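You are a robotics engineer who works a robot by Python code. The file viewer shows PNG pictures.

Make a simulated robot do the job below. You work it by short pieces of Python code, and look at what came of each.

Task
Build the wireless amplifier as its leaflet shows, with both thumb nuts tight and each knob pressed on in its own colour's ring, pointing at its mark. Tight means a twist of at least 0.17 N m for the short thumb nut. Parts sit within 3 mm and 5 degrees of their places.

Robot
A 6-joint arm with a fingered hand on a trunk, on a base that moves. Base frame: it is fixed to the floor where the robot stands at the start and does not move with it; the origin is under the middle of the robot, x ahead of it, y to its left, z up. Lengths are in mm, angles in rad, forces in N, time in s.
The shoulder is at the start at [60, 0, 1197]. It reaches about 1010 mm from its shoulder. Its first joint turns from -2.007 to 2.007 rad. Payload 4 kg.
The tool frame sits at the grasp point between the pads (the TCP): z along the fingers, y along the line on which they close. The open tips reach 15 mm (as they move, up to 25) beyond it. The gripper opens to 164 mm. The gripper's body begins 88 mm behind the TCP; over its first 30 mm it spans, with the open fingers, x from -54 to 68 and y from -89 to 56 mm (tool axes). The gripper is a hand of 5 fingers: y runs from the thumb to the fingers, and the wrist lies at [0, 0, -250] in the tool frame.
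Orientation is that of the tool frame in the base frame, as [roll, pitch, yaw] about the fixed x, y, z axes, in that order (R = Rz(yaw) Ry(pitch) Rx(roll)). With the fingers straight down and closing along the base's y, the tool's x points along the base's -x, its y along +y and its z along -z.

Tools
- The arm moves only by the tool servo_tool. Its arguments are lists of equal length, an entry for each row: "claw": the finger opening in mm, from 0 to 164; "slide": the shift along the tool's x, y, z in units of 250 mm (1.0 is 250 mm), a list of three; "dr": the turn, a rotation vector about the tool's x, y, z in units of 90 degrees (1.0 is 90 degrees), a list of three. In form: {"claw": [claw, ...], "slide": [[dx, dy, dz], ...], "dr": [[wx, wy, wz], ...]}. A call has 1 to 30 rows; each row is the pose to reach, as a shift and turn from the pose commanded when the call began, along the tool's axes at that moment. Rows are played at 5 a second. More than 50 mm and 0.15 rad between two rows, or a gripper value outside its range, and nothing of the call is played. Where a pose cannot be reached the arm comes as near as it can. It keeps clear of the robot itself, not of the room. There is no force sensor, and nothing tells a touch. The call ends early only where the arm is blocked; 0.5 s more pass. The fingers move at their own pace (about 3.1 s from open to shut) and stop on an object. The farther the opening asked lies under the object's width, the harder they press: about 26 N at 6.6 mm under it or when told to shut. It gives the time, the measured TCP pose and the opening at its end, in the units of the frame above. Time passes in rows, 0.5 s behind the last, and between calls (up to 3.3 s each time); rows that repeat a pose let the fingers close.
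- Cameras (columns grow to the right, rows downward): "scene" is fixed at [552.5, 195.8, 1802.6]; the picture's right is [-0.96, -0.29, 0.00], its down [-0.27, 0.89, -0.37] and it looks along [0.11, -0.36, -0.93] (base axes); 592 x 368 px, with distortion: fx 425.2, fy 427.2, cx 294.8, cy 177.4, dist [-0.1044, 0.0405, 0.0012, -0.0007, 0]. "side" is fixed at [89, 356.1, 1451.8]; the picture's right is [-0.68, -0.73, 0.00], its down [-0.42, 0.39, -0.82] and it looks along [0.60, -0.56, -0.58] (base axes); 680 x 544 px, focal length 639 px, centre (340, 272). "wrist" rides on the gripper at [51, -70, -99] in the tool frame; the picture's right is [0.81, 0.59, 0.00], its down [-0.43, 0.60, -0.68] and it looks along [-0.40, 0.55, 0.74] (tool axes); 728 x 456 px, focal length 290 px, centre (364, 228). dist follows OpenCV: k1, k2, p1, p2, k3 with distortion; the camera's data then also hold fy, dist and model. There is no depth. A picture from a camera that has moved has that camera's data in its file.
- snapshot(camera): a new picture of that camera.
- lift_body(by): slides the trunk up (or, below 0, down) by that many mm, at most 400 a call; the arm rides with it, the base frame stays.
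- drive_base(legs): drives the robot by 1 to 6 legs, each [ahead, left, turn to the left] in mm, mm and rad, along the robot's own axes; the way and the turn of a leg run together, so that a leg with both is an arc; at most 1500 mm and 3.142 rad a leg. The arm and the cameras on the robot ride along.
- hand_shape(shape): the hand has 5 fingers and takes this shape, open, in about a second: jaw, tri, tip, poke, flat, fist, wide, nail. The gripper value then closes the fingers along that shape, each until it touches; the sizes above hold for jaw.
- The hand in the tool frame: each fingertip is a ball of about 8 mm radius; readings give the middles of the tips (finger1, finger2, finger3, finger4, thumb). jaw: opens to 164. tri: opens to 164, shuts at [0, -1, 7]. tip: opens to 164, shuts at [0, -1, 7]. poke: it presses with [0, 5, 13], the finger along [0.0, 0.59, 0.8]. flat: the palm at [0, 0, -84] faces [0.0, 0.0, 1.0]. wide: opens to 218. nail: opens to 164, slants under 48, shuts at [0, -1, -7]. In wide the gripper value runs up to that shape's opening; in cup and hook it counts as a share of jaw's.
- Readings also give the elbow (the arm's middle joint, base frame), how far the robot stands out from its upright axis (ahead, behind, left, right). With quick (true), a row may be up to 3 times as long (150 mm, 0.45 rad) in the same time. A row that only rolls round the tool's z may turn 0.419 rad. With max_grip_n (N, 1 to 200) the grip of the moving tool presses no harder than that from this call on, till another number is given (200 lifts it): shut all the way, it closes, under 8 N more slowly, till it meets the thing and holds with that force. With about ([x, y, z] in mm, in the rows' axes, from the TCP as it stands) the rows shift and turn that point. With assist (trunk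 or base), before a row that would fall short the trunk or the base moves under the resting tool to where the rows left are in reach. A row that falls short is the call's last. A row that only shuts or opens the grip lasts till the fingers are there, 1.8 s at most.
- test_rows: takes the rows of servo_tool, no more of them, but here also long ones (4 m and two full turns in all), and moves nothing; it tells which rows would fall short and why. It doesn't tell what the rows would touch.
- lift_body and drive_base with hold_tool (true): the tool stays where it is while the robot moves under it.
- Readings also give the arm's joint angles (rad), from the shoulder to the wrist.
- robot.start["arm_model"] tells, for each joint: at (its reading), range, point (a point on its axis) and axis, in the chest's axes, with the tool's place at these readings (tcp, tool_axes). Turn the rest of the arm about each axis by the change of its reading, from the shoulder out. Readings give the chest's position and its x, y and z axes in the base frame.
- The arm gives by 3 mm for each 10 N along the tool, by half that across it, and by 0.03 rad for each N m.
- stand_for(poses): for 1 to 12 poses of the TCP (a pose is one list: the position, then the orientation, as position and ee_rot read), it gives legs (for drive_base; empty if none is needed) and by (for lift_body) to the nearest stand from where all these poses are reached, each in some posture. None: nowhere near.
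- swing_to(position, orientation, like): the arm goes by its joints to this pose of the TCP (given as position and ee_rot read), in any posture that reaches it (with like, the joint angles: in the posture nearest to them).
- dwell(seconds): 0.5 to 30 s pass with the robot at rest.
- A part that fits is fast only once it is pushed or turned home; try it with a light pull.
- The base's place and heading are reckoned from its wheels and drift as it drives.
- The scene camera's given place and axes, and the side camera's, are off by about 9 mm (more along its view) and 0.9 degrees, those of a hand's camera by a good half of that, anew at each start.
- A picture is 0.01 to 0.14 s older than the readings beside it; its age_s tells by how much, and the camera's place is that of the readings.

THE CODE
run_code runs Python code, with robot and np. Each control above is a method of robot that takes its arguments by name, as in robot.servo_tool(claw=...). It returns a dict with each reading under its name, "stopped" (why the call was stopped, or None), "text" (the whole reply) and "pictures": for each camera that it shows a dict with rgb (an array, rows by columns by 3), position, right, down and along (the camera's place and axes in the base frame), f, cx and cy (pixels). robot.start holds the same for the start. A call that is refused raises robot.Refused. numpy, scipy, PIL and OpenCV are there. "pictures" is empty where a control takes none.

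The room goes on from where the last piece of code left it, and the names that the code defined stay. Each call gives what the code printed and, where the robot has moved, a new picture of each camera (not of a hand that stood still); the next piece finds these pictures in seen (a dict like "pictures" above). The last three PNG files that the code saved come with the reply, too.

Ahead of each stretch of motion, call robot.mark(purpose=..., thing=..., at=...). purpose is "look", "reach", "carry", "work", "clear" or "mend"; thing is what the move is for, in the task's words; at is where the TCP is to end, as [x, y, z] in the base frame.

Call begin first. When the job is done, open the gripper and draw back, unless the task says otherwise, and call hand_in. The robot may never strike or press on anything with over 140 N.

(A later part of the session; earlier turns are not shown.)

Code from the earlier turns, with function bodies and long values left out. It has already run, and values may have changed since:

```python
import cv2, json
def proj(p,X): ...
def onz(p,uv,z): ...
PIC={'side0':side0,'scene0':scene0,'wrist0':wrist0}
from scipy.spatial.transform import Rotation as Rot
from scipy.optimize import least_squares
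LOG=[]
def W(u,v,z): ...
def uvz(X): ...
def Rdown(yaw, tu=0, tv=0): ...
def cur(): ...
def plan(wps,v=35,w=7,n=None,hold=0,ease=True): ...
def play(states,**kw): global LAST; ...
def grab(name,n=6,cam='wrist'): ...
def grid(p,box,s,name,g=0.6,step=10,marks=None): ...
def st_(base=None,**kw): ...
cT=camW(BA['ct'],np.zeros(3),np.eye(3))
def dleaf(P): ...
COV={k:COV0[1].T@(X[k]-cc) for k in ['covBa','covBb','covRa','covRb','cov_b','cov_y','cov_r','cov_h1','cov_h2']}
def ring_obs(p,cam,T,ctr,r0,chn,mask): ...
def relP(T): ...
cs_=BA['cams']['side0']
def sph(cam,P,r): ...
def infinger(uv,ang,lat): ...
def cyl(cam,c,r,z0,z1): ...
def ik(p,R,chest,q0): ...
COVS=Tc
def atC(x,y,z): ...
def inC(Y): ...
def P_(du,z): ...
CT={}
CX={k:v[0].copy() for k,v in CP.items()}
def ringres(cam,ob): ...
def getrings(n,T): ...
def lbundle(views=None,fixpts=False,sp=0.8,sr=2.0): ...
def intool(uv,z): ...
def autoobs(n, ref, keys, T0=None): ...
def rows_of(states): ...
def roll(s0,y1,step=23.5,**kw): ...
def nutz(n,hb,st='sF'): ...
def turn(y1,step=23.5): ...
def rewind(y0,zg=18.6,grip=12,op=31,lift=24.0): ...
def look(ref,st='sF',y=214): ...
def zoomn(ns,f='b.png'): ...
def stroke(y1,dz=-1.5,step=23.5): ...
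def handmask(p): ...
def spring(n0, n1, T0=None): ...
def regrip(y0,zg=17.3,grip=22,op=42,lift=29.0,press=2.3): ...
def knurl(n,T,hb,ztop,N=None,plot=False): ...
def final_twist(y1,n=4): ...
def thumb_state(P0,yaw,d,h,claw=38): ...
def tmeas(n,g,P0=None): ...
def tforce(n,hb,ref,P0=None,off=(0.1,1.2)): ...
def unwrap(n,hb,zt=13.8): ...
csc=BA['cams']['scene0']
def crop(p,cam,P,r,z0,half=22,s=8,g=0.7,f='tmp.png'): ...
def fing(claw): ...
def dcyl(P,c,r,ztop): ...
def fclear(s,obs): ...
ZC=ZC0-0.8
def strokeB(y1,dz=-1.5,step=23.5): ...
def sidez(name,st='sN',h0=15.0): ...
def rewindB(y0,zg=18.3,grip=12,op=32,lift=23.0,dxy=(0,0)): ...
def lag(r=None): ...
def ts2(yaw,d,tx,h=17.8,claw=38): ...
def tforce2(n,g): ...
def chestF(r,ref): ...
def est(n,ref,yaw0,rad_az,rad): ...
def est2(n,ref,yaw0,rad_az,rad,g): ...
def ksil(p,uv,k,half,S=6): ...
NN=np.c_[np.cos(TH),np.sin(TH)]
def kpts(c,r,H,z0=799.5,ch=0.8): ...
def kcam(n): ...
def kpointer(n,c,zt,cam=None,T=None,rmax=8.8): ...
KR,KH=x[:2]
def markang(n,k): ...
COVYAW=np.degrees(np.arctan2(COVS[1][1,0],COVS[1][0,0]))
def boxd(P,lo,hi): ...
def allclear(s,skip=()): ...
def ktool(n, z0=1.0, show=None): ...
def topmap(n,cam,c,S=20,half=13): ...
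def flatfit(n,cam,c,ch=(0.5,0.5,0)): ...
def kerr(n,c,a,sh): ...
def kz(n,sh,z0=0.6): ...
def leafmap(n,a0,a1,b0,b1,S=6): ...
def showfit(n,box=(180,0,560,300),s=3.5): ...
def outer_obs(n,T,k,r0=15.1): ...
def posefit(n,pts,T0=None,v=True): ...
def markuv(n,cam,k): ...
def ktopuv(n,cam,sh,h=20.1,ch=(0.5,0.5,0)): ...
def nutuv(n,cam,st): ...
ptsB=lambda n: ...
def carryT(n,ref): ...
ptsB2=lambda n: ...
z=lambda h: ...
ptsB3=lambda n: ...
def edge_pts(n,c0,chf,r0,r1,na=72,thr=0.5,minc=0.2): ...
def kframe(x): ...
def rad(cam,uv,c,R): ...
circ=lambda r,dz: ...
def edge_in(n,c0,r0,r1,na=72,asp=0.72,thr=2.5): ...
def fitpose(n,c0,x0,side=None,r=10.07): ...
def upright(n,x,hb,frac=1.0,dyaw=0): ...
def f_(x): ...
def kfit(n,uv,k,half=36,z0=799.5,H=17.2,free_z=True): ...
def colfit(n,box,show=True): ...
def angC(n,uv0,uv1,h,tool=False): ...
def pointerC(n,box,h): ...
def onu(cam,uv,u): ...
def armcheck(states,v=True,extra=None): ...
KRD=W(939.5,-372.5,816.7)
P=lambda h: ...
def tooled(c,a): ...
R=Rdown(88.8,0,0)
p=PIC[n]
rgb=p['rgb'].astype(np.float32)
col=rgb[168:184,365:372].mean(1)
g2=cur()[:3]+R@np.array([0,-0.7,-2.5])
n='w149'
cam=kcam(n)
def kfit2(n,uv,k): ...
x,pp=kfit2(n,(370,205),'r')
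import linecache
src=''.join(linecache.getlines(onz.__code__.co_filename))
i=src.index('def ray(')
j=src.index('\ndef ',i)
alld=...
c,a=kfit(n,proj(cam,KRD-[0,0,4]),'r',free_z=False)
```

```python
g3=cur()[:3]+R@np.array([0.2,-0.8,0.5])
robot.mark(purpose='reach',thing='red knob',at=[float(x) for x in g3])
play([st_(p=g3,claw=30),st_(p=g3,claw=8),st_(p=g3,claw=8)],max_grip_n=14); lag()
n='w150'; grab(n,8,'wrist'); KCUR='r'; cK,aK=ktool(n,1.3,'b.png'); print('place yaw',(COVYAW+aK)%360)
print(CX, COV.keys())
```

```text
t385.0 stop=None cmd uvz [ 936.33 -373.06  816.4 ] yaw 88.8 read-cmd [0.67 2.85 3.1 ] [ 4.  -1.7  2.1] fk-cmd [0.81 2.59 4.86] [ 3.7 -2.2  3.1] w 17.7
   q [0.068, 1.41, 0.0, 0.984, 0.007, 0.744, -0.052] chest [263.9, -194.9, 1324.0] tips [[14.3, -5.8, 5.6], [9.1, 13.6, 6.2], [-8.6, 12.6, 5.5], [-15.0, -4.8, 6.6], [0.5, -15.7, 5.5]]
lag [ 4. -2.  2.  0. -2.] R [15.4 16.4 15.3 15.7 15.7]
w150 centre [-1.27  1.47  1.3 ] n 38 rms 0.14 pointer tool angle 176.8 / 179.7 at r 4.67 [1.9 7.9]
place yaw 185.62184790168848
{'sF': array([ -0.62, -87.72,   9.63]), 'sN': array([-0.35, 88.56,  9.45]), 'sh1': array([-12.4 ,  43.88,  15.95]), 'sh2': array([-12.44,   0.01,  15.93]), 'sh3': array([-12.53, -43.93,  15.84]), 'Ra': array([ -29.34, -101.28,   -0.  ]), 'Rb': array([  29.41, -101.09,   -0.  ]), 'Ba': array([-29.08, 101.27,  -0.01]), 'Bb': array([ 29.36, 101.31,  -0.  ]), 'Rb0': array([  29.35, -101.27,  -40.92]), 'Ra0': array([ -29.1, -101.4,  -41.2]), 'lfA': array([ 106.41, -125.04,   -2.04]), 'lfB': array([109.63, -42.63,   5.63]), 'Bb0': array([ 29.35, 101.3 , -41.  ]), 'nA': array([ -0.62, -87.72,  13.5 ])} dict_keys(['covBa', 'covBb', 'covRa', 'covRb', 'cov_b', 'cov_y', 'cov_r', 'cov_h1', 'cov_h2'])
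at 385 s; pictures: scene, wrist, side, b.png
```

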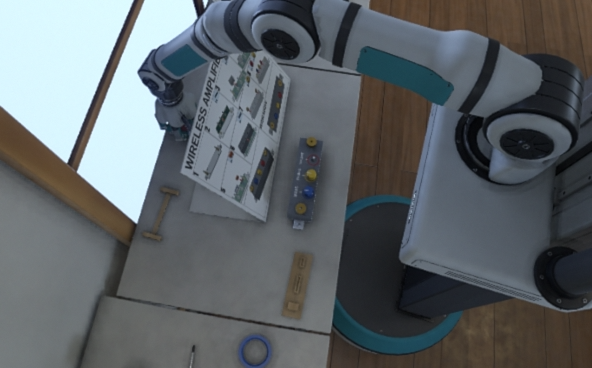

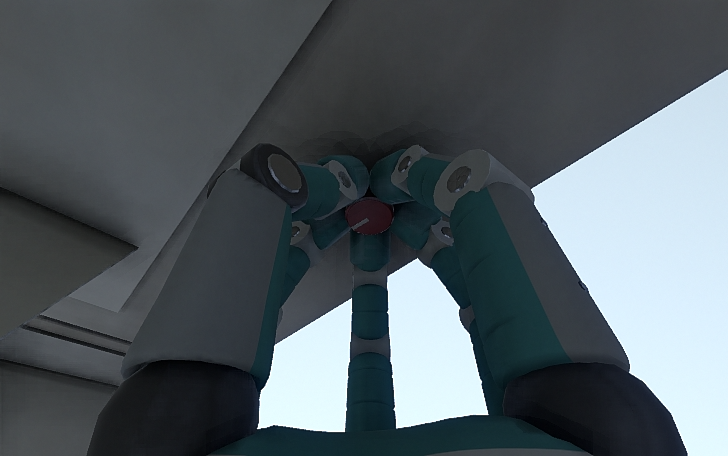

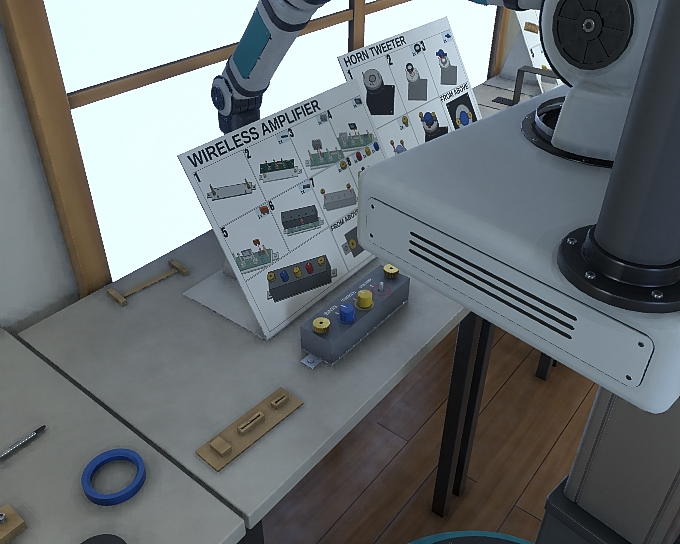

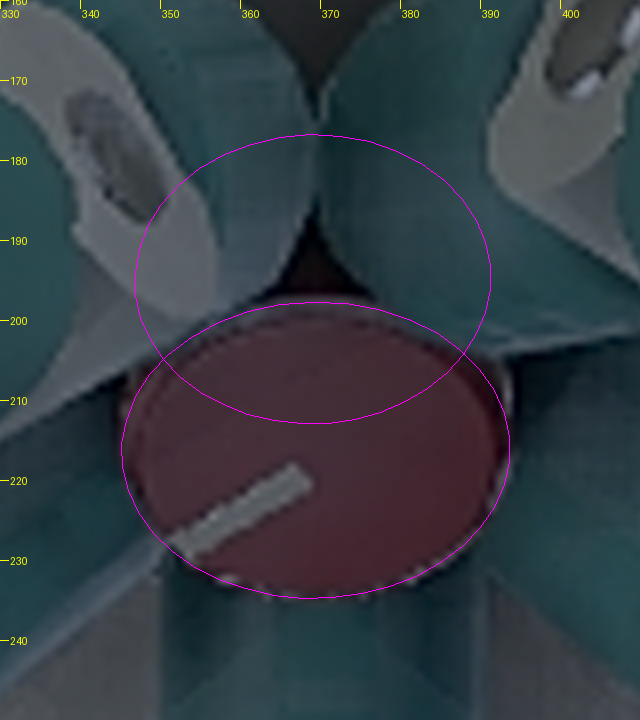

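```python
Yp=186.0; SH3=CX['sh3']+[0.1,0.1,0]
off=W(0.3,0.6,0)-W(0,0,0)
hv=atC(SH3[0],SH3[1],39)-Rdown(Yp,0,0)@np.r_[-0.7,1.4,0]-off; hv[2]=ZC+39; print(uvz(hv))
wps=[dict(p=W(935,-369,836)),dict(p=W(929,-320,872)),dict(p=W(924,-180,887),yaw=95),dict(p=W(895,-78,890),yaw=109),dict(p=W(810,-42,895),yaw=124),dict(p=W(700,-48,898),yaw=141),dict(p=W(622,-115,903),yaw=158),dict(p=W(594,-220,904),yaw=174),dict(p=hv+(W(0.5,20,12)-W(0,0,0)),yaw=185),dict(p=hv,yaw=Yp)]
st=plan(wps,v=38,w=8); print(len(st)); wc=armcheck(st,v=False); print(wc,[allclear(s) for s in st[-9:]]); print([tuple(uvz(s[:3]).round(0).astype(int).tolist()) for s in st])
dd=np.diff(np.vstack([cur(),st]),axis=0); print(np.abs(dd[:,3]).max(),np.linalg.norm(dd[:,:3],axis=1).max())
t=robot.test_rows(**rows_of(st[:30]))['text']; print(t[:60])
if wc[:2].min()>15 and wc[2]>5 and len(st)<=30 and t.startswith('every'):
    robot.mark(purpose='carry',thing='red knob',at=[float(x) for x in hv])
    play(st); lag()
    n='w151'; grab(n,8,'wrist'); grab('s151',6,'side'); cK,aK=ktool(n,1.0,'b.png'); print('place yaw',(COVYAW+aK)%360)
    showfit(n,box=(120,0,620,320),s=3)
```

```text
[ 586.77 -327.82  883.18]
25
[27.13 30.62 11.05] [('leaf', 68.9), ('sN', 58.8), ('sN', 35.7), ('sN', 28.7), ('sh1', 22.2), ('sh1', 20.6), ('sh2', 15.9), ('sh3', 13.5), ('sh3', 7.3)]
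[(936, -371, 829), (933, -360, 849), (930, -326, 870), (928, -292, 877), (927, -255, 882), (927, -216, 885), (924, -179, 887), (918, -139, 888), (908, -100, 889), (892, -75, 890), (861, -57, 892), (822, -44, 894), (785, -40, 896), (746, -41, 897), (709, -46, 898), (677, -58, 899), (645, -83, 901), (623, -113, 903), (611, -146, 903), (601, -183, 904), (594, -220, 904), (590, -258, 902), (588, -295, 898), (587, -317, 891), (587, -328, 883)]
6.256268678750445 40.855458025762886
every row is in reach
fingertips at the last pose, as now be
t390.6 stop=None cmd uvz [ 586.77 -327.82  883.18] yaw 186.0 read-cmd [-0.13  1.09  0.22] [ 4.2 -5.6  2.9] fk-cmd [-1.78  1.55  1.65] [ 5.9 -3.4  4.6] w 17.7
   q [0.161, 0.806, 0.0, 2.37, -0.192, -0.038, -1.646] chest [262.1, -195.2, 1323.9] tips [[14.3, -5.8, 5.6], [8.7, 12.1, 6.2], [-9.8, 13.5, 6.4], [-15.0, -4.8, 6.6], [0.5, -15.7, 5.5]]
lag [ 4. -0.  0.  0. -2.] R [15.4 14.9 16.7 15.7 15.7]
w151 centre [-0.91  0.88  1.  ] n 39 rms 0.18 pointer tool angle 179.5 / 180.0 at r 4.68 [1.9 7.9]
place yaw 188.24259057350665
at 391 s; pictures: scene, wrist, side, b.png, a.png
```

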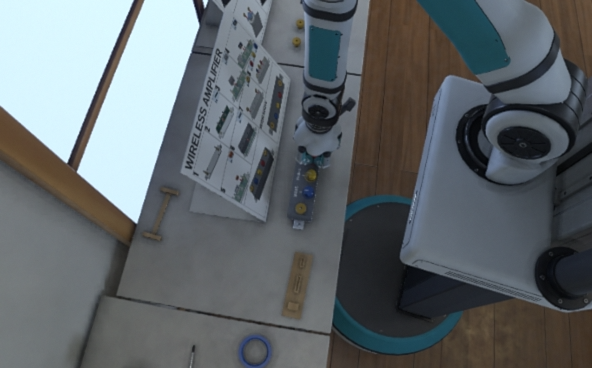

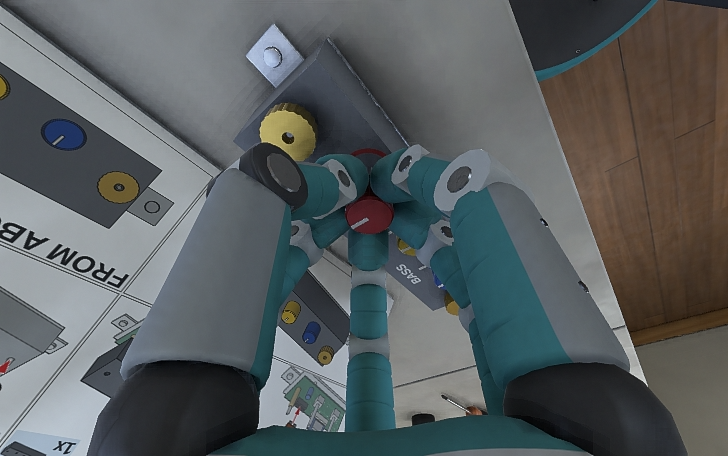

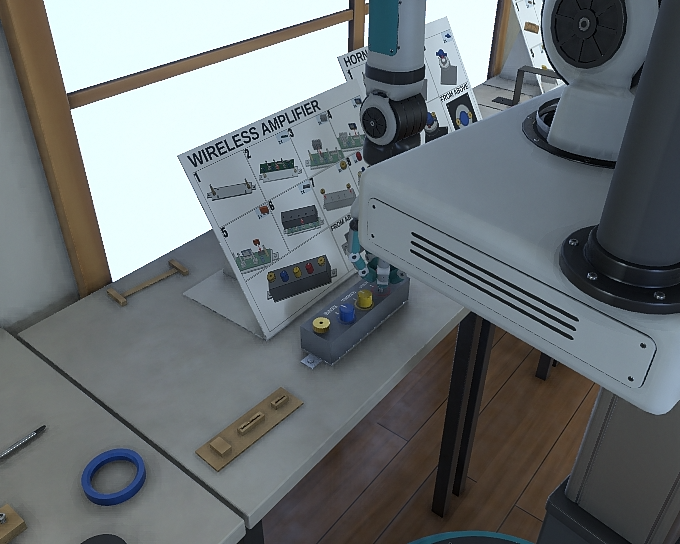

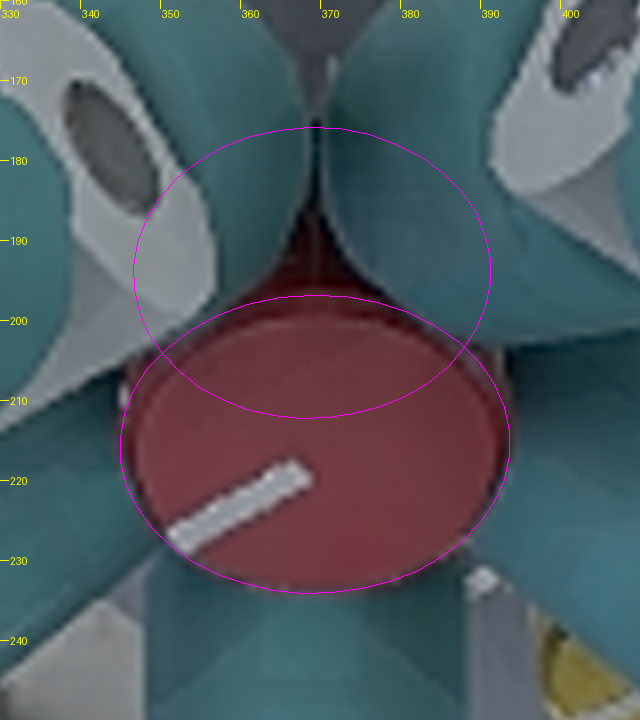

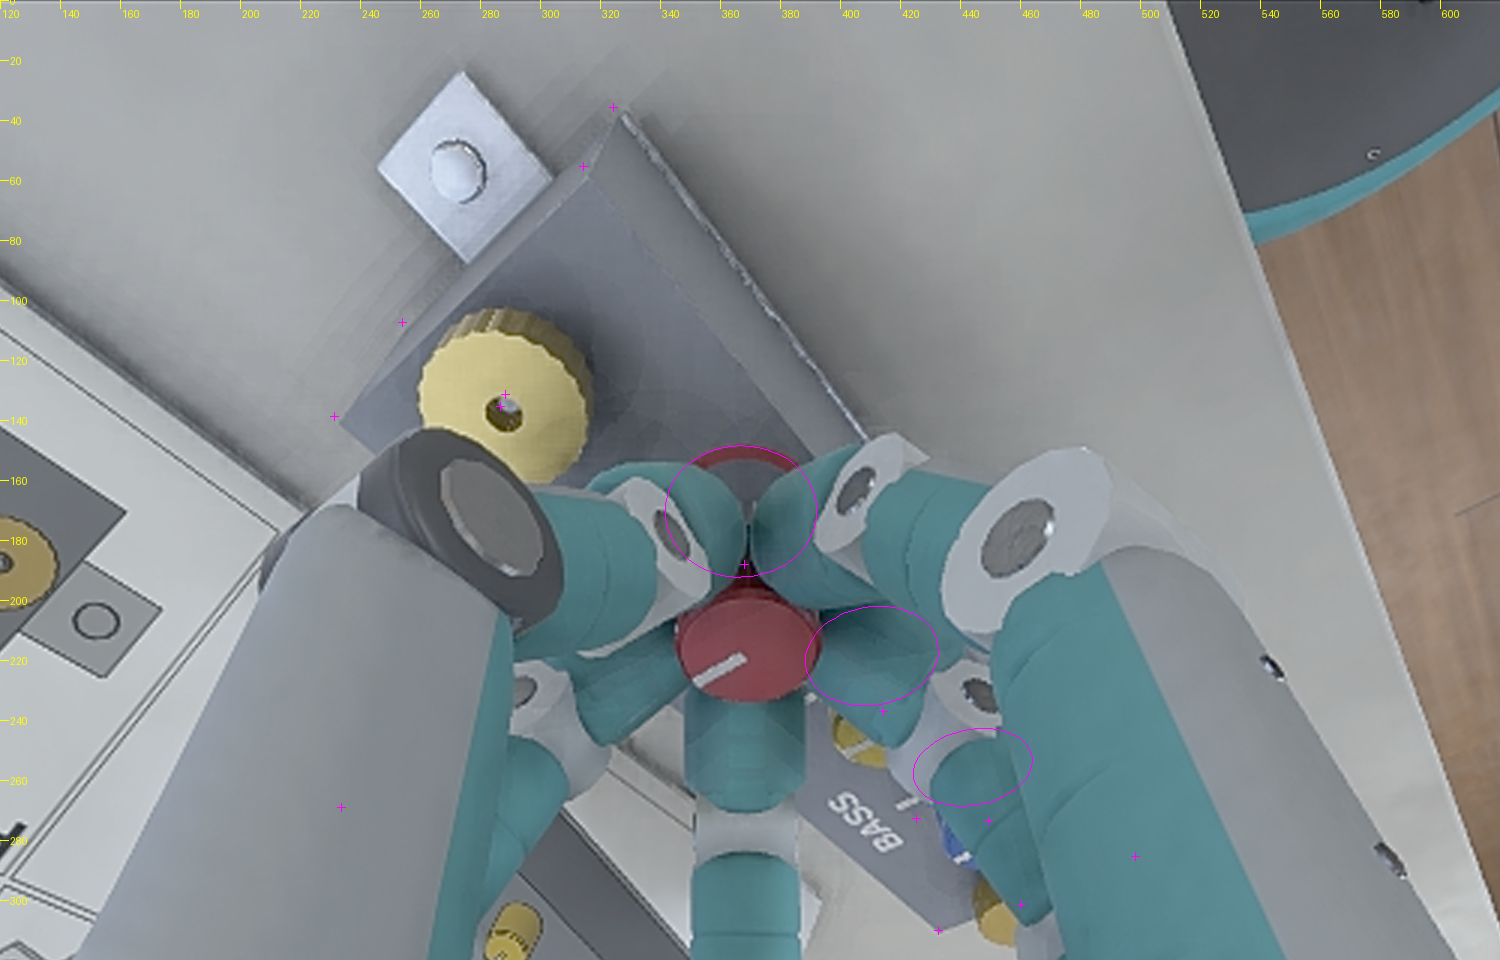

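```python
def cgrid(n,box,s,fn,marks=None,lo=None,hi=None):
    p=dict(PIC[n]); x0,y0,x1,y1=box; t=p['rgb'][y0:y1,x0:x1].astype(float); lo=np.percentile(t,1) if lo is None else lo; hi=np.percentile(t,90) if hi is None else hi
    p['rgb']=np.clip((p['rgb'].astype(float)-lo)/(hi-lo)*255,0,255); grid(p,box,s,fn,g=1.0,marks=marks)
cgrid('w151',(222,25,342,165),9,'a.png',lo=40,hi=130)
cgrid('w151',(380,225,470,320),10,'b.png',lo=30,hi=150)
print(COV)
```

```text
{'covBa': array([-29.12, 101.4 ,  -0.26]), 'covBb': array([ 28.92, 101.28,   0.01]), 'covRa': array([ -29.38, -101.21,   -0.05]), 'covRb': array([  28.89, -101.72,   -0.01]), 'cov_b': array([-11.9 ,  44.05,   0.  ]), 'cov_y': array([-11.9,   0. ,   0. ]), 'cov_r': array([-11.9 , -44.05,   0.  ]), 'cov_h1': array([ -0.  , -88.26,  -0.02]), 'cov_h2': array([-0.  , 88.26,  0.12])}
at 391 s; pictures: a.png, b.png
```

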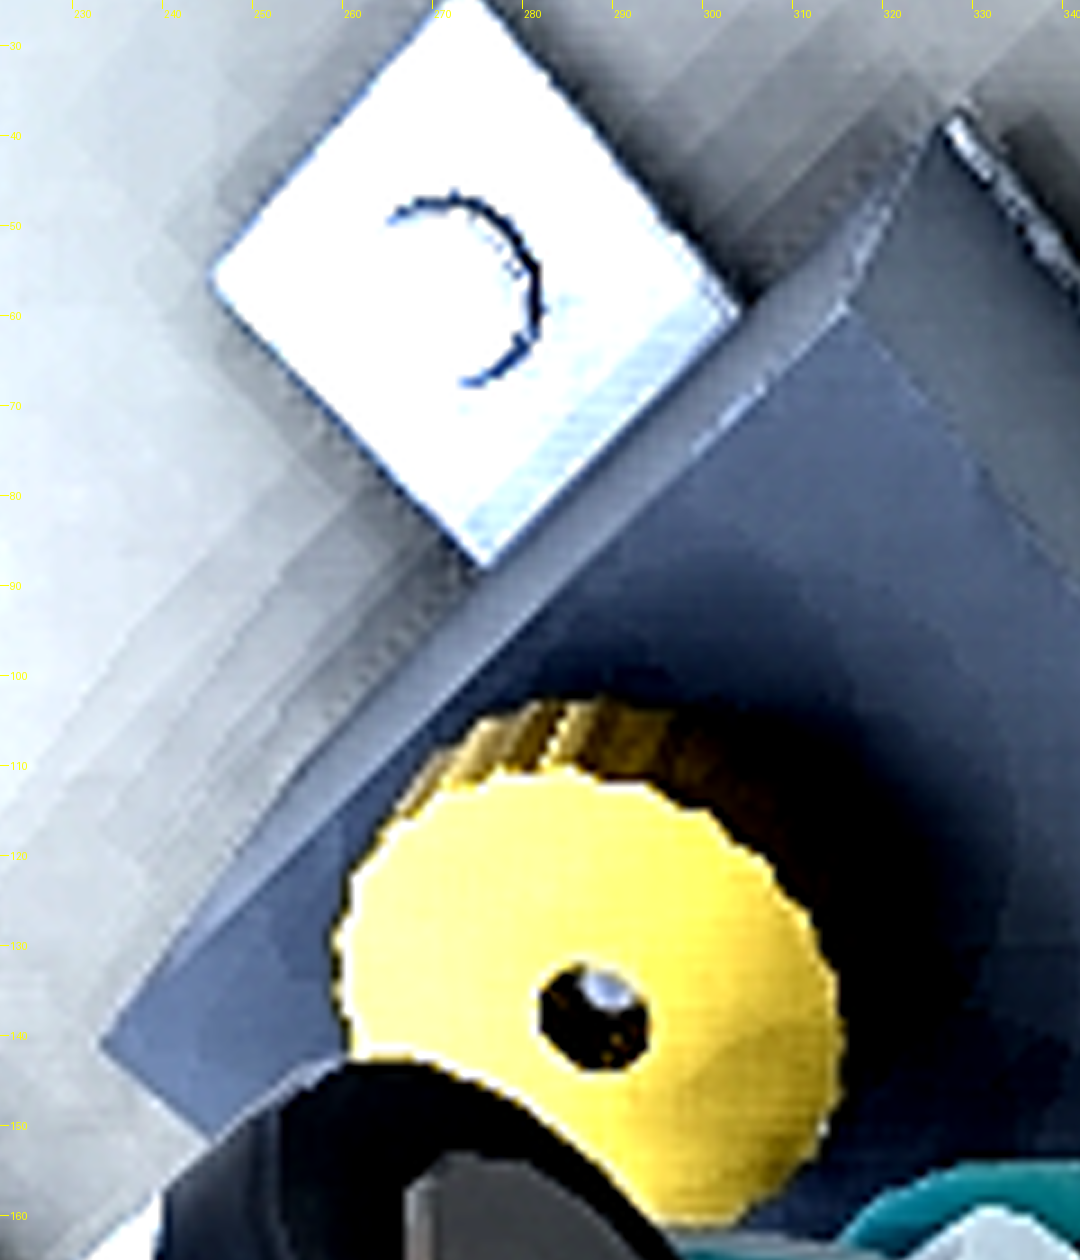

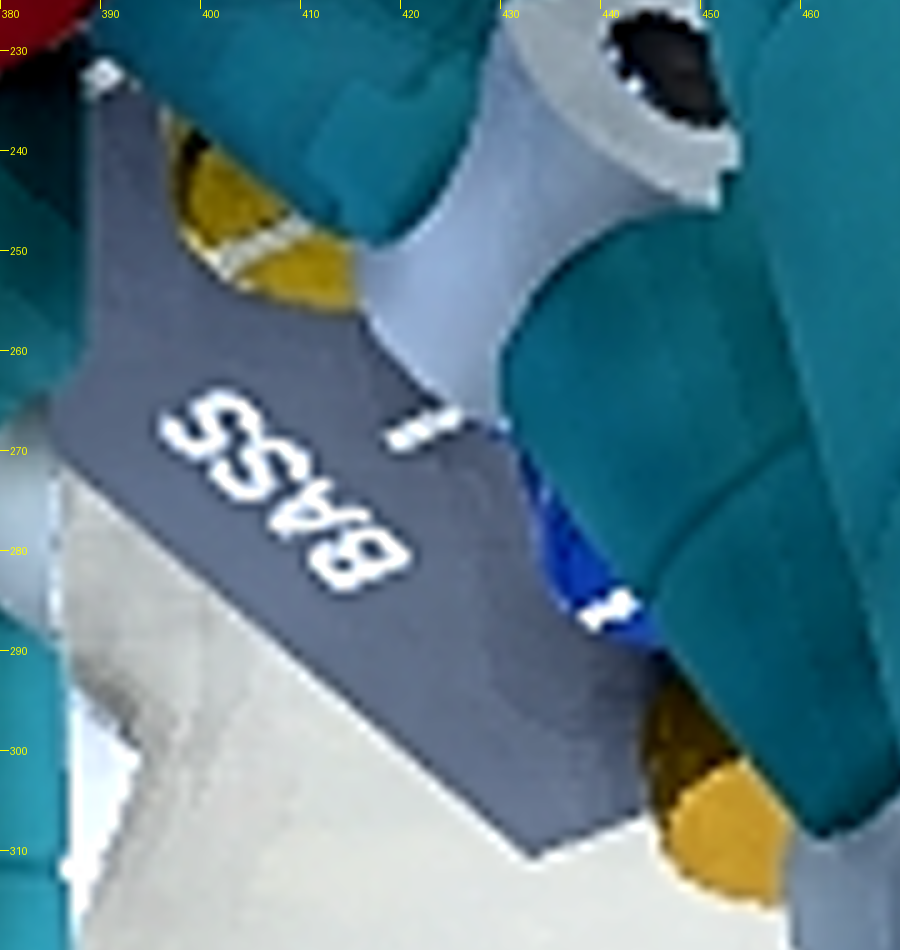

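```python
SEATED=['sh1','sh2']
LMK={'Ra':CX['Ra'],'Rb':np.array([29.35,-101.25,0]),'Ra0':np.array([-29.3,-101.3,-41.0]),'Bb':CX['Bb'],'nA':CX['nA'],'mb':COV['cov_b']+[18.0,0,0]}
def ptsR(obs): return lambda cam:[(LMK[k],np.array(uv),sg) for k,(uv,sg) in obs.items()]
n='w151'
obs151={'Ra':((316.0,59.6),0.4),'Rb':((232.9,141.0),0.4),'Ra0':((326.5,38.2),0.6),'Bb':((433.2,310.8),0.4),'nA':((288.0,138.0),0.4),'mb':((422.3,267.8),0.5)}
posefit(n,ptsR(obs151)); e,az=kerr(n,cK,aK,'sh3')
print(Rot.from_matrix(CT[n][1]@Rdown(*cur()[3:6]).T).as_rotvec()*1000)
for z0 in (0,1,2):
    c_,a_=ktool(n,z0); kerr(n,c_,a_,'sh3')
showfit(n,box=(120,0,620,320),s=3)
T=CT[n]; kb=T[0]+T[1]@(cK+[0,0,17.2])
t_=np.linspace(0,2*np.pi,60)
grid(PIC['s151'],(355,255,410,305),16,'c.png',g=0.6,marks=[proj(cs_,kb+KR*np.c_[np.cos(t_),np.sin(t_),0*t_]),proj(cs_,atC(*CX['sh3']))])
```

```text
w151 true-cmd [-0.72  0.02  0.53] tcp [-14.22 -45.75  39.41] +- [0.17 0.12 0.3 ] {'cov_r': 12} r 15.07 [[-0.0, -0.7], [0.1, -0.1], [-0.7, 0.5], [-0.1, 0.1], [0.2, 0.1], [0.1, -0.3]]
w151 knob - shaft [-0.67 -0.94] top h 38.42 pointer off -2.04
[ 5.04 -5.4   3.6 ]
w151 centre [-0.36  0.08  0.  ] n 39 rms 0.21 pointer tool angle 179.5 / 178.8 at r 4.71 [1.9 7.8]
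w151 knob - shaft [-1.26 -1.72] top h 39.42 pointer off -2.05
w151 centre [-0.91  0.88  1.  ] n 39 rms 0.18 pointer tool angle 179.5 / 180.0 at r 4.68 [1.9 7.9]
w151 knob - shaft [-0.67 -0.94] top h 38.42 pointer off -2.04
w151 centre [-1.46  1.69  2.  ] n 39 rms 0.16 pointer tool angle 179.5 / -178.7 at r 4.65 [1.9 7.9]
w151 knob - shaft [-0.08 -0.15] top h 37.43 pointer off -2.03
at 391 s; pictures: a.png, c.png
```

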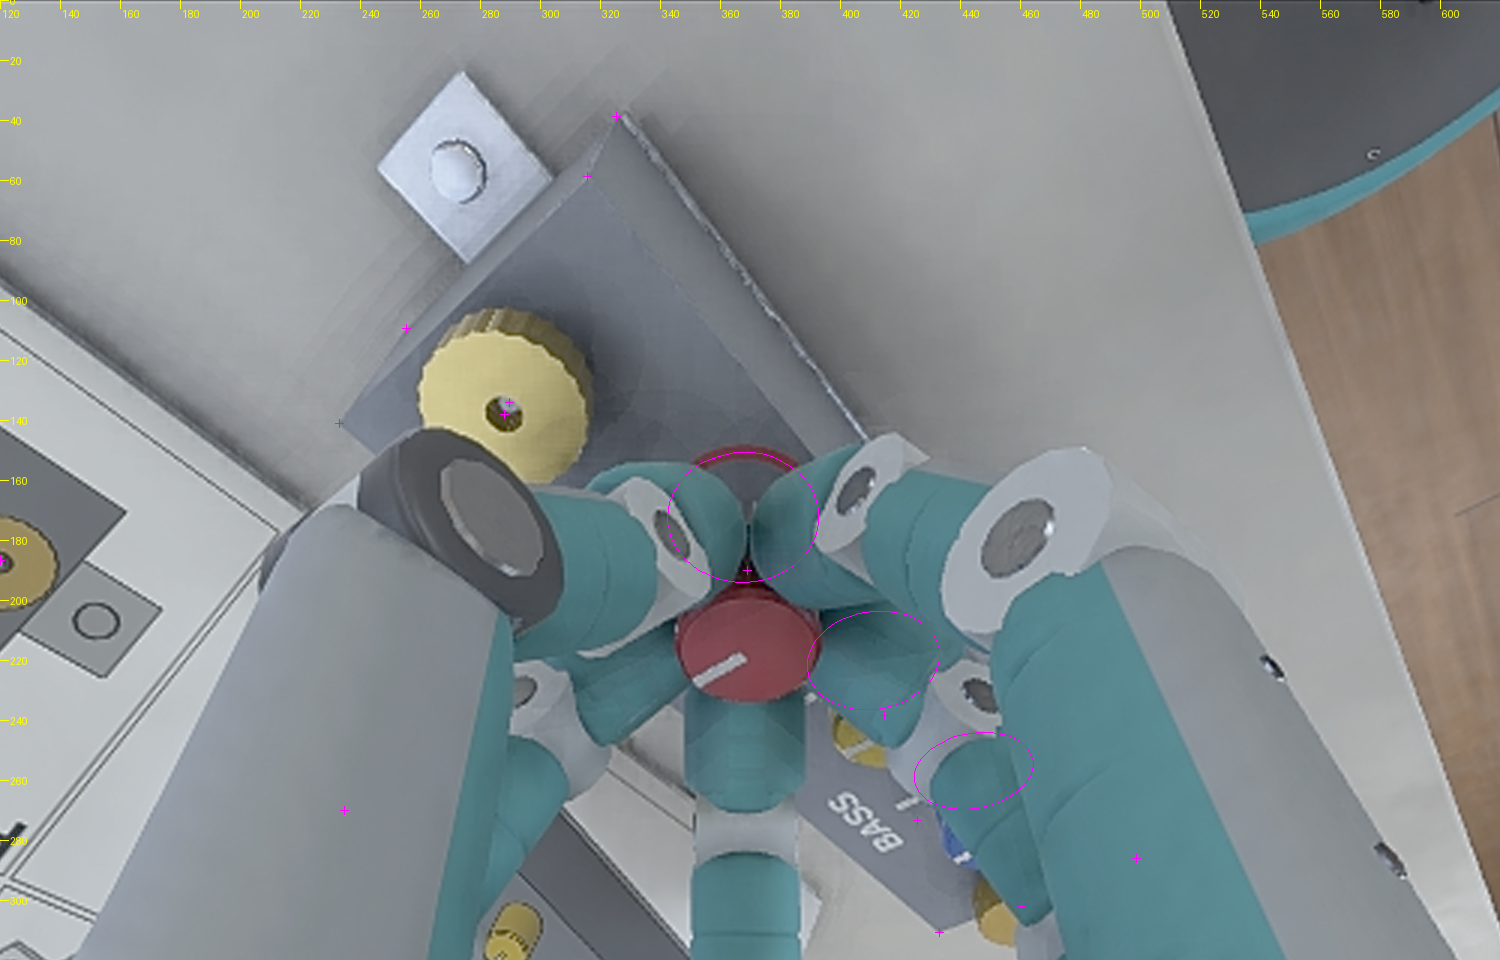

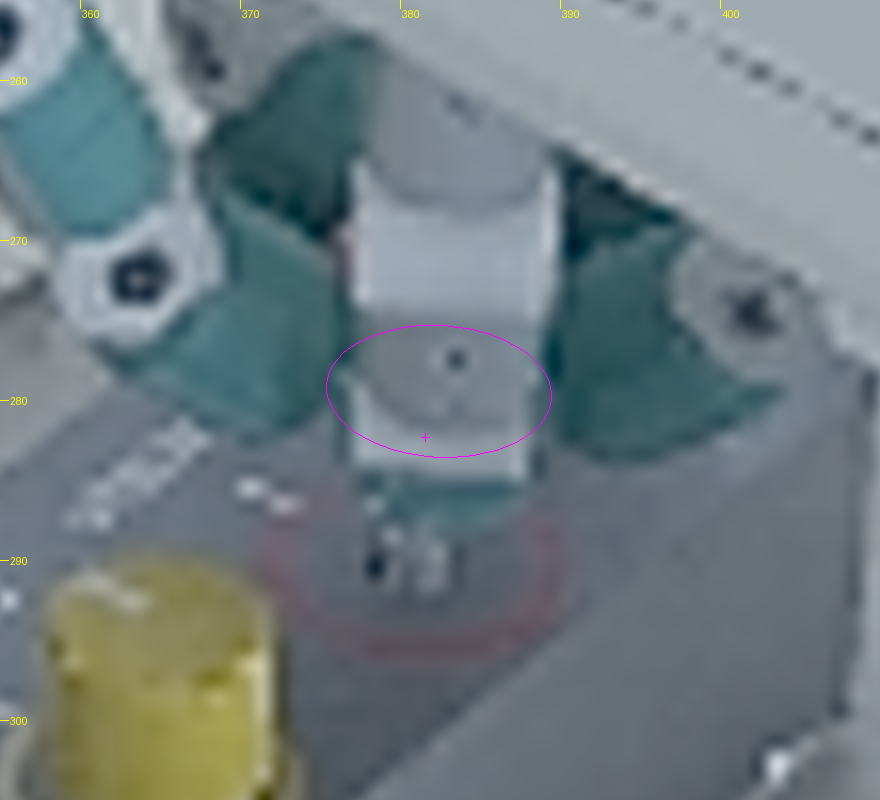

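```python
p1=cur()[:3]+COVS[1]@np.array([0.65,0.85,0]); Y1=cur()[3]+2.0
ps=[np.r_[p1[:2],ZC+h] for h in (37,34,31,28)]
print([allclear(st_(p=p,yaw=Y1),skip=('sh3',)) for p in ps+[np.r_[p1[:2],ZC+19.5]]],allclear(st_(p=np.r_[p1[:2],ZC+20.3],yaw=Y1,claw=28),skip=('sh3',)))
robot.mark(purpose='carry',thing='red knob',at=[float(x) for x in ps[-1]])
play([st_(p=p,yaw=Y1) for p in ps]); lag()
n='w152'; grab(n,8,'wrist'); cK,aK=ktool(n,1.1,'c.png')
cgrid(n,(205,20,345,175),8,'a.png',lo=40,hi=130)
cgrid(n,(380,235,480,335),9,'b.png',lo=30,hi=150)
```

```text
[('sh2', 15.9), ('sF', 14.1), ('sF', 12.0), ('sF', 9.9), ('cover', 2.2)] ('sF', -1.2)
t391.6 stop=None cmd uvz [ 587.41 -326.96  872.18] yaw 188.0 read-cmd [-0.19  1.47  0.62] [-2.3 -2.3  3. ] fk-cmd [-1.84  1.73  1.62] [-2.9 -3.6  3.8] w 17.6
   q [0.15, 0.843, 0.0, 2.353, 0.026, -0.059, -1.887] chest [262.3, -195.3, 1323.9] tips [[14.3, -5.8, 5.6], [8.7, 12.1, 6.2], [-9.8, 13.5, 6.4], [-15.0, -4.8, 6.6], [0.5, -15.7, 5.5]]
lag [ 4. -0.  0.  0. -2.] R [15.4 14.9 16.7 15.7 15.7]
w152 centre [-1.13  1.07  1.1 ] n 39 rms 0.14 pointer tool angle 179.7 / 179.1 at r 4.85 [1.9 7.8]
at 392 s; pictures: scene, wrist, side, c.png, a.png, b.png
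```

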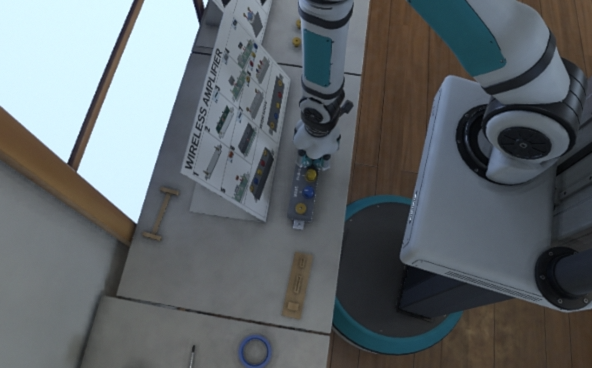

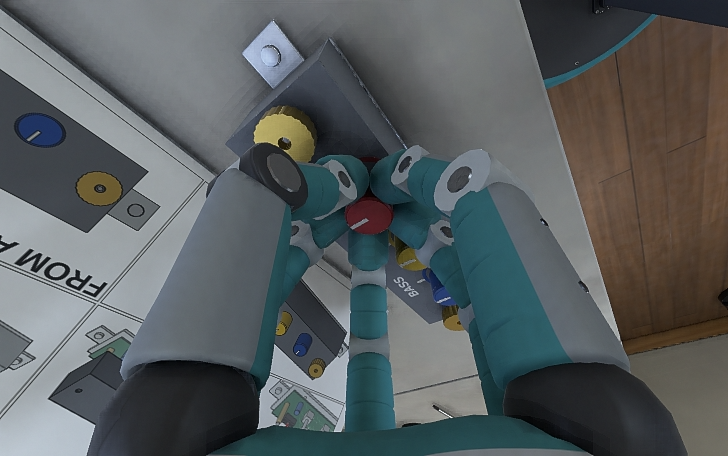

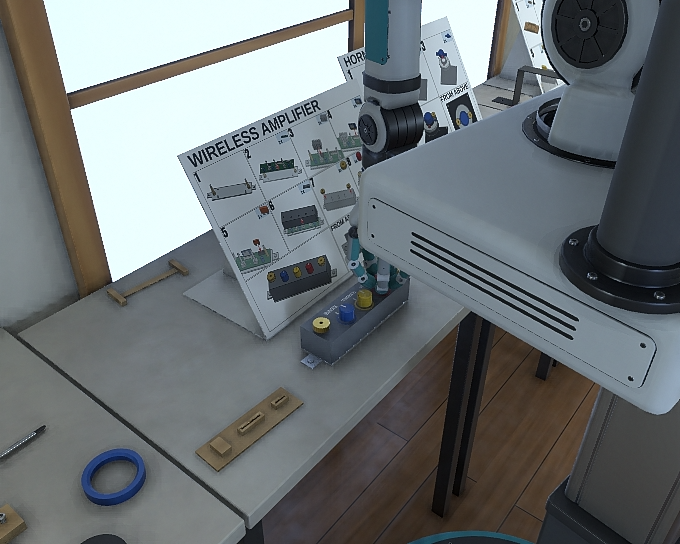

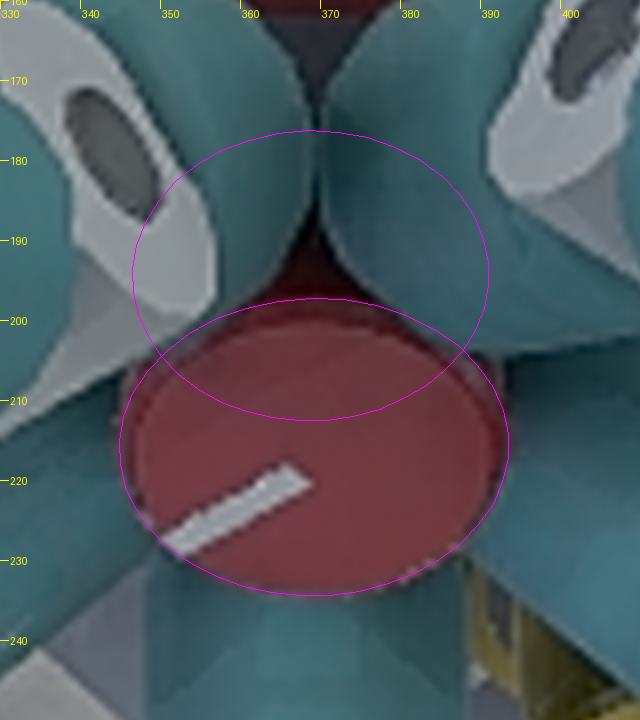

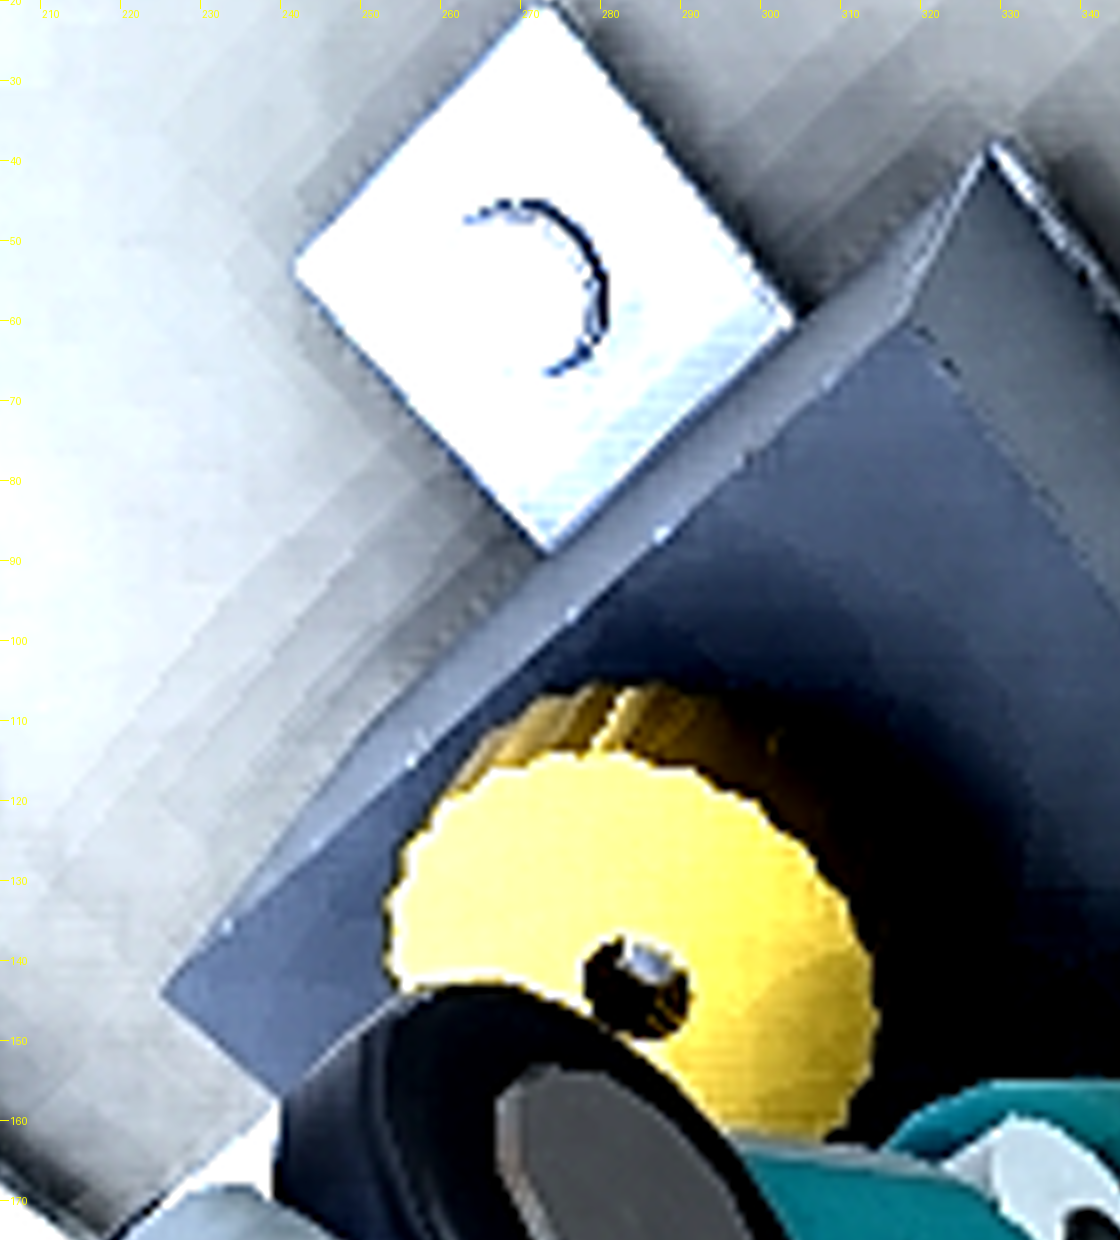

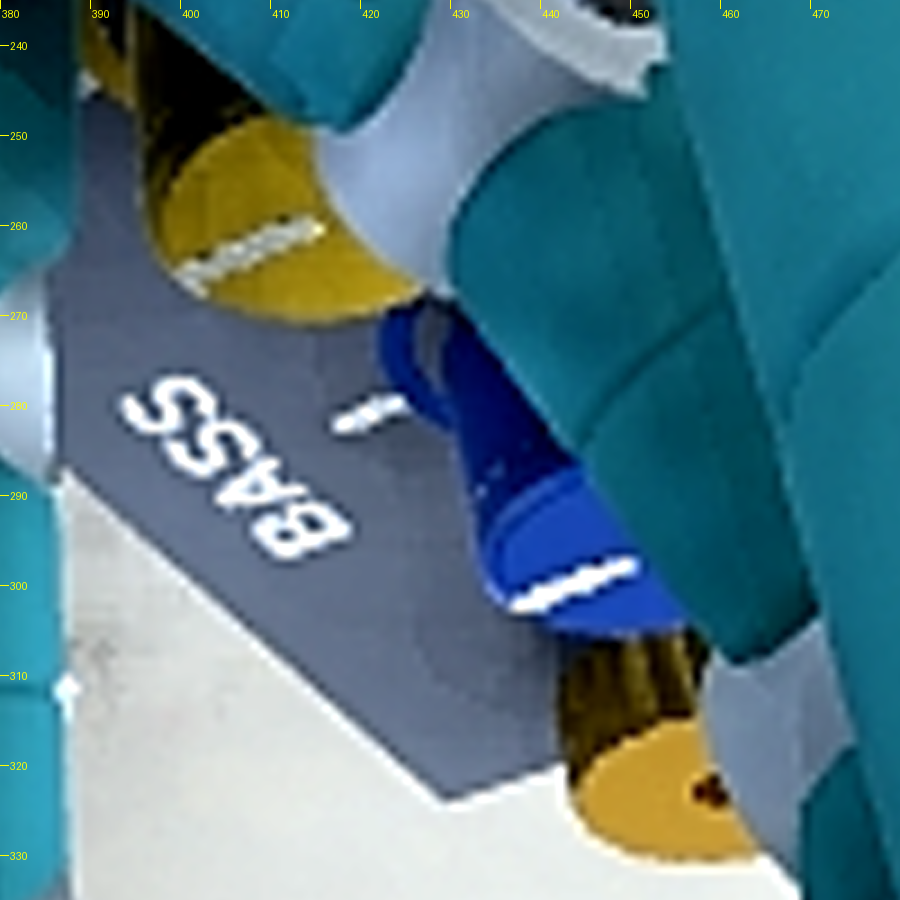

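```python
obs152={'Ra':((317.9,60.2),0.4),'Rb':((224.9,144.0),0.4),'Ra0':((328.8,38.6),0.6),'Bb':((429.5,324.2),0.4),'nA':((284.6,143.5),0.4),'mb':((420.9,281.0),0.5)}
posefit('w152',ptsR(obs152)); e,az=kerr('w152',cK,aK,'sh3'); kz('w152','sh3',1.1)
def track(n,ref,obs,half=7):
    CT[n]=carryT(n,ref); c0,c1=kcam(ref),kcam(n); out={}
    g0=PIC[ref]['rgb'].astype(np.float32).mean(2); g1=PIC[n]['rgb'].astype(np.float32).mean(2); S=6
    def patch(g,uv,h): 
        M=np.array([[1/S,0,uv[0]-h-0.5+0.5/S],[0,1/S,uv[1]-h-0.5+0.5/S]]); return cv2.warpAffine(g,M,(2*h*S,2*h*S),flags=cv2.INTER_CUBIC|cv2.WARP_INVERSE_MAP)
    for k,(uv,sg) in obs.items():
        X=atC(*LMK[k]); pr=np.array(uv)+proj(c1,X)-proj(c0,X)
        r=cv2.matchTemplate(patch(g1,pr,half+4),patch(g0,uv,half),cv2.TM_CCOEFF_NORMED); _,mx,_,loc=cv2.minMaxLoc(r)
        if mx>0.8: out[k]=(tuple(pr+np.array(loc)/S-4),sg)
        print(k,round(mx,2),(np.array(loc)/S-4).round(1),end='; ')
    print(); return out
if abs(az)<2 and np.linalg.norm(e)<1.2:
    p1=cur()[:3]-COVS[1]@np.r_[np.clip(e,-0.4,0.4)*0.5,0]; Y1=cur()[3]-az
    ps=[np.r_[p1[:2],ZC+h] for h in (25.5,23,21,19.5)]
    robot.mark(purpose='work',thing='red knob',at=[float(x) for x in np.r_[p1[:2],ZC+15]])
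    play([st_(p=p,yaw=Y1) for p in ps]); lag()
    n='w153'; grab(n,8,'wrist'); obs153=track(n,'w152',obs152); posefit(n,ptsR(obs153)); kz(n,'sh3',1.1); showfit(n,box=(120,0,620,360),s=3)
```

```text
w152 true-cmd [-0.3   0.27  0.56] tcp [-13.15 -44.66  28.45] +- [0.13 0.1  0.24] {'cov_b': 7, 'cov_r': 6} r 15.07 [[-0.1, -0.5], [0.0, -0.1], [-0.6, 0.3], [0.1, 0.1], [0.3, 0.1], [-0.1, -0.3]]
w152 knob - shaft [0.56 0.29] top h 27.35 pointer off -0.15
w152 centre [-1.13  1.07  1.1 ] n 39 rms 0.14 pointer tool angle 179.7 / 179.1 at r 4.85 [1.9 7.8]
top h on axis 28.01 side miss [ 0.2  -0.14]
w152 knob - shaft [0.56 0.29] top h 27.35 pointer off -0.15
t392.9 stop=None cmd uvz [ 587.21 -327.1   863.68] yaw 188.1 read-cmd [1.33 1.73 1.02] [-2.  -4.3  0.4] fk-cmd [-0.43  1.5   3.09] [-3.5 -6.8  2.3] w 17.6
   q [0.15, 0.867, 0.0, 2.339, 0.023, -0.072, -1.885] chest [261.9, -195.2, 1323.9] tips [[14.3, -5.8, 5.6], [8.7, 12.1, 6.2], [-9.8, 13.5, 6.4], [-15.0, -4.8, 6.6], [0.5, -15.7, 5.5]]
lag [ 4. -0.  0.  0. -2.] R [15.4 14.9 16.7 15.7 15.7]
Ra 0.87 [-0.8  2.8]; Rb 0.93 [0.7 1.7]; Ra0 0.82 [-0.7  1.2]; Bb 0.99 [-0.5  0.7]; nA 0.63 [-4.  -3.2]; mb 0.94 [-0.5  0.5]; 
w153 true-cmd [-0.44  0.01  1.44] tcp [-13.49 -45.06  20.83] +- [0.14 0.13 0.28] {'cov_b': 5} r 15.06 [[0.4, -0.4], [-0.3, 0.1], [-0.2, 1.4], [0.2, -0.0], [-0.0, -0.0]]
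w153 centre [-1.27  1.29  1.1 ] n 39 rms 0.18 pointer tool angle 179.0 / 179.7 at r 4.67 [1.9 7.7]
top h on axis 20.09 side miss [ 0.15 -0.11]
w153 knob - shaft [0.41 0.1 ] top h 19.73 pointer off 0.48
at 393 s; pictures: scene, wrist, side, b.png, a.png
```

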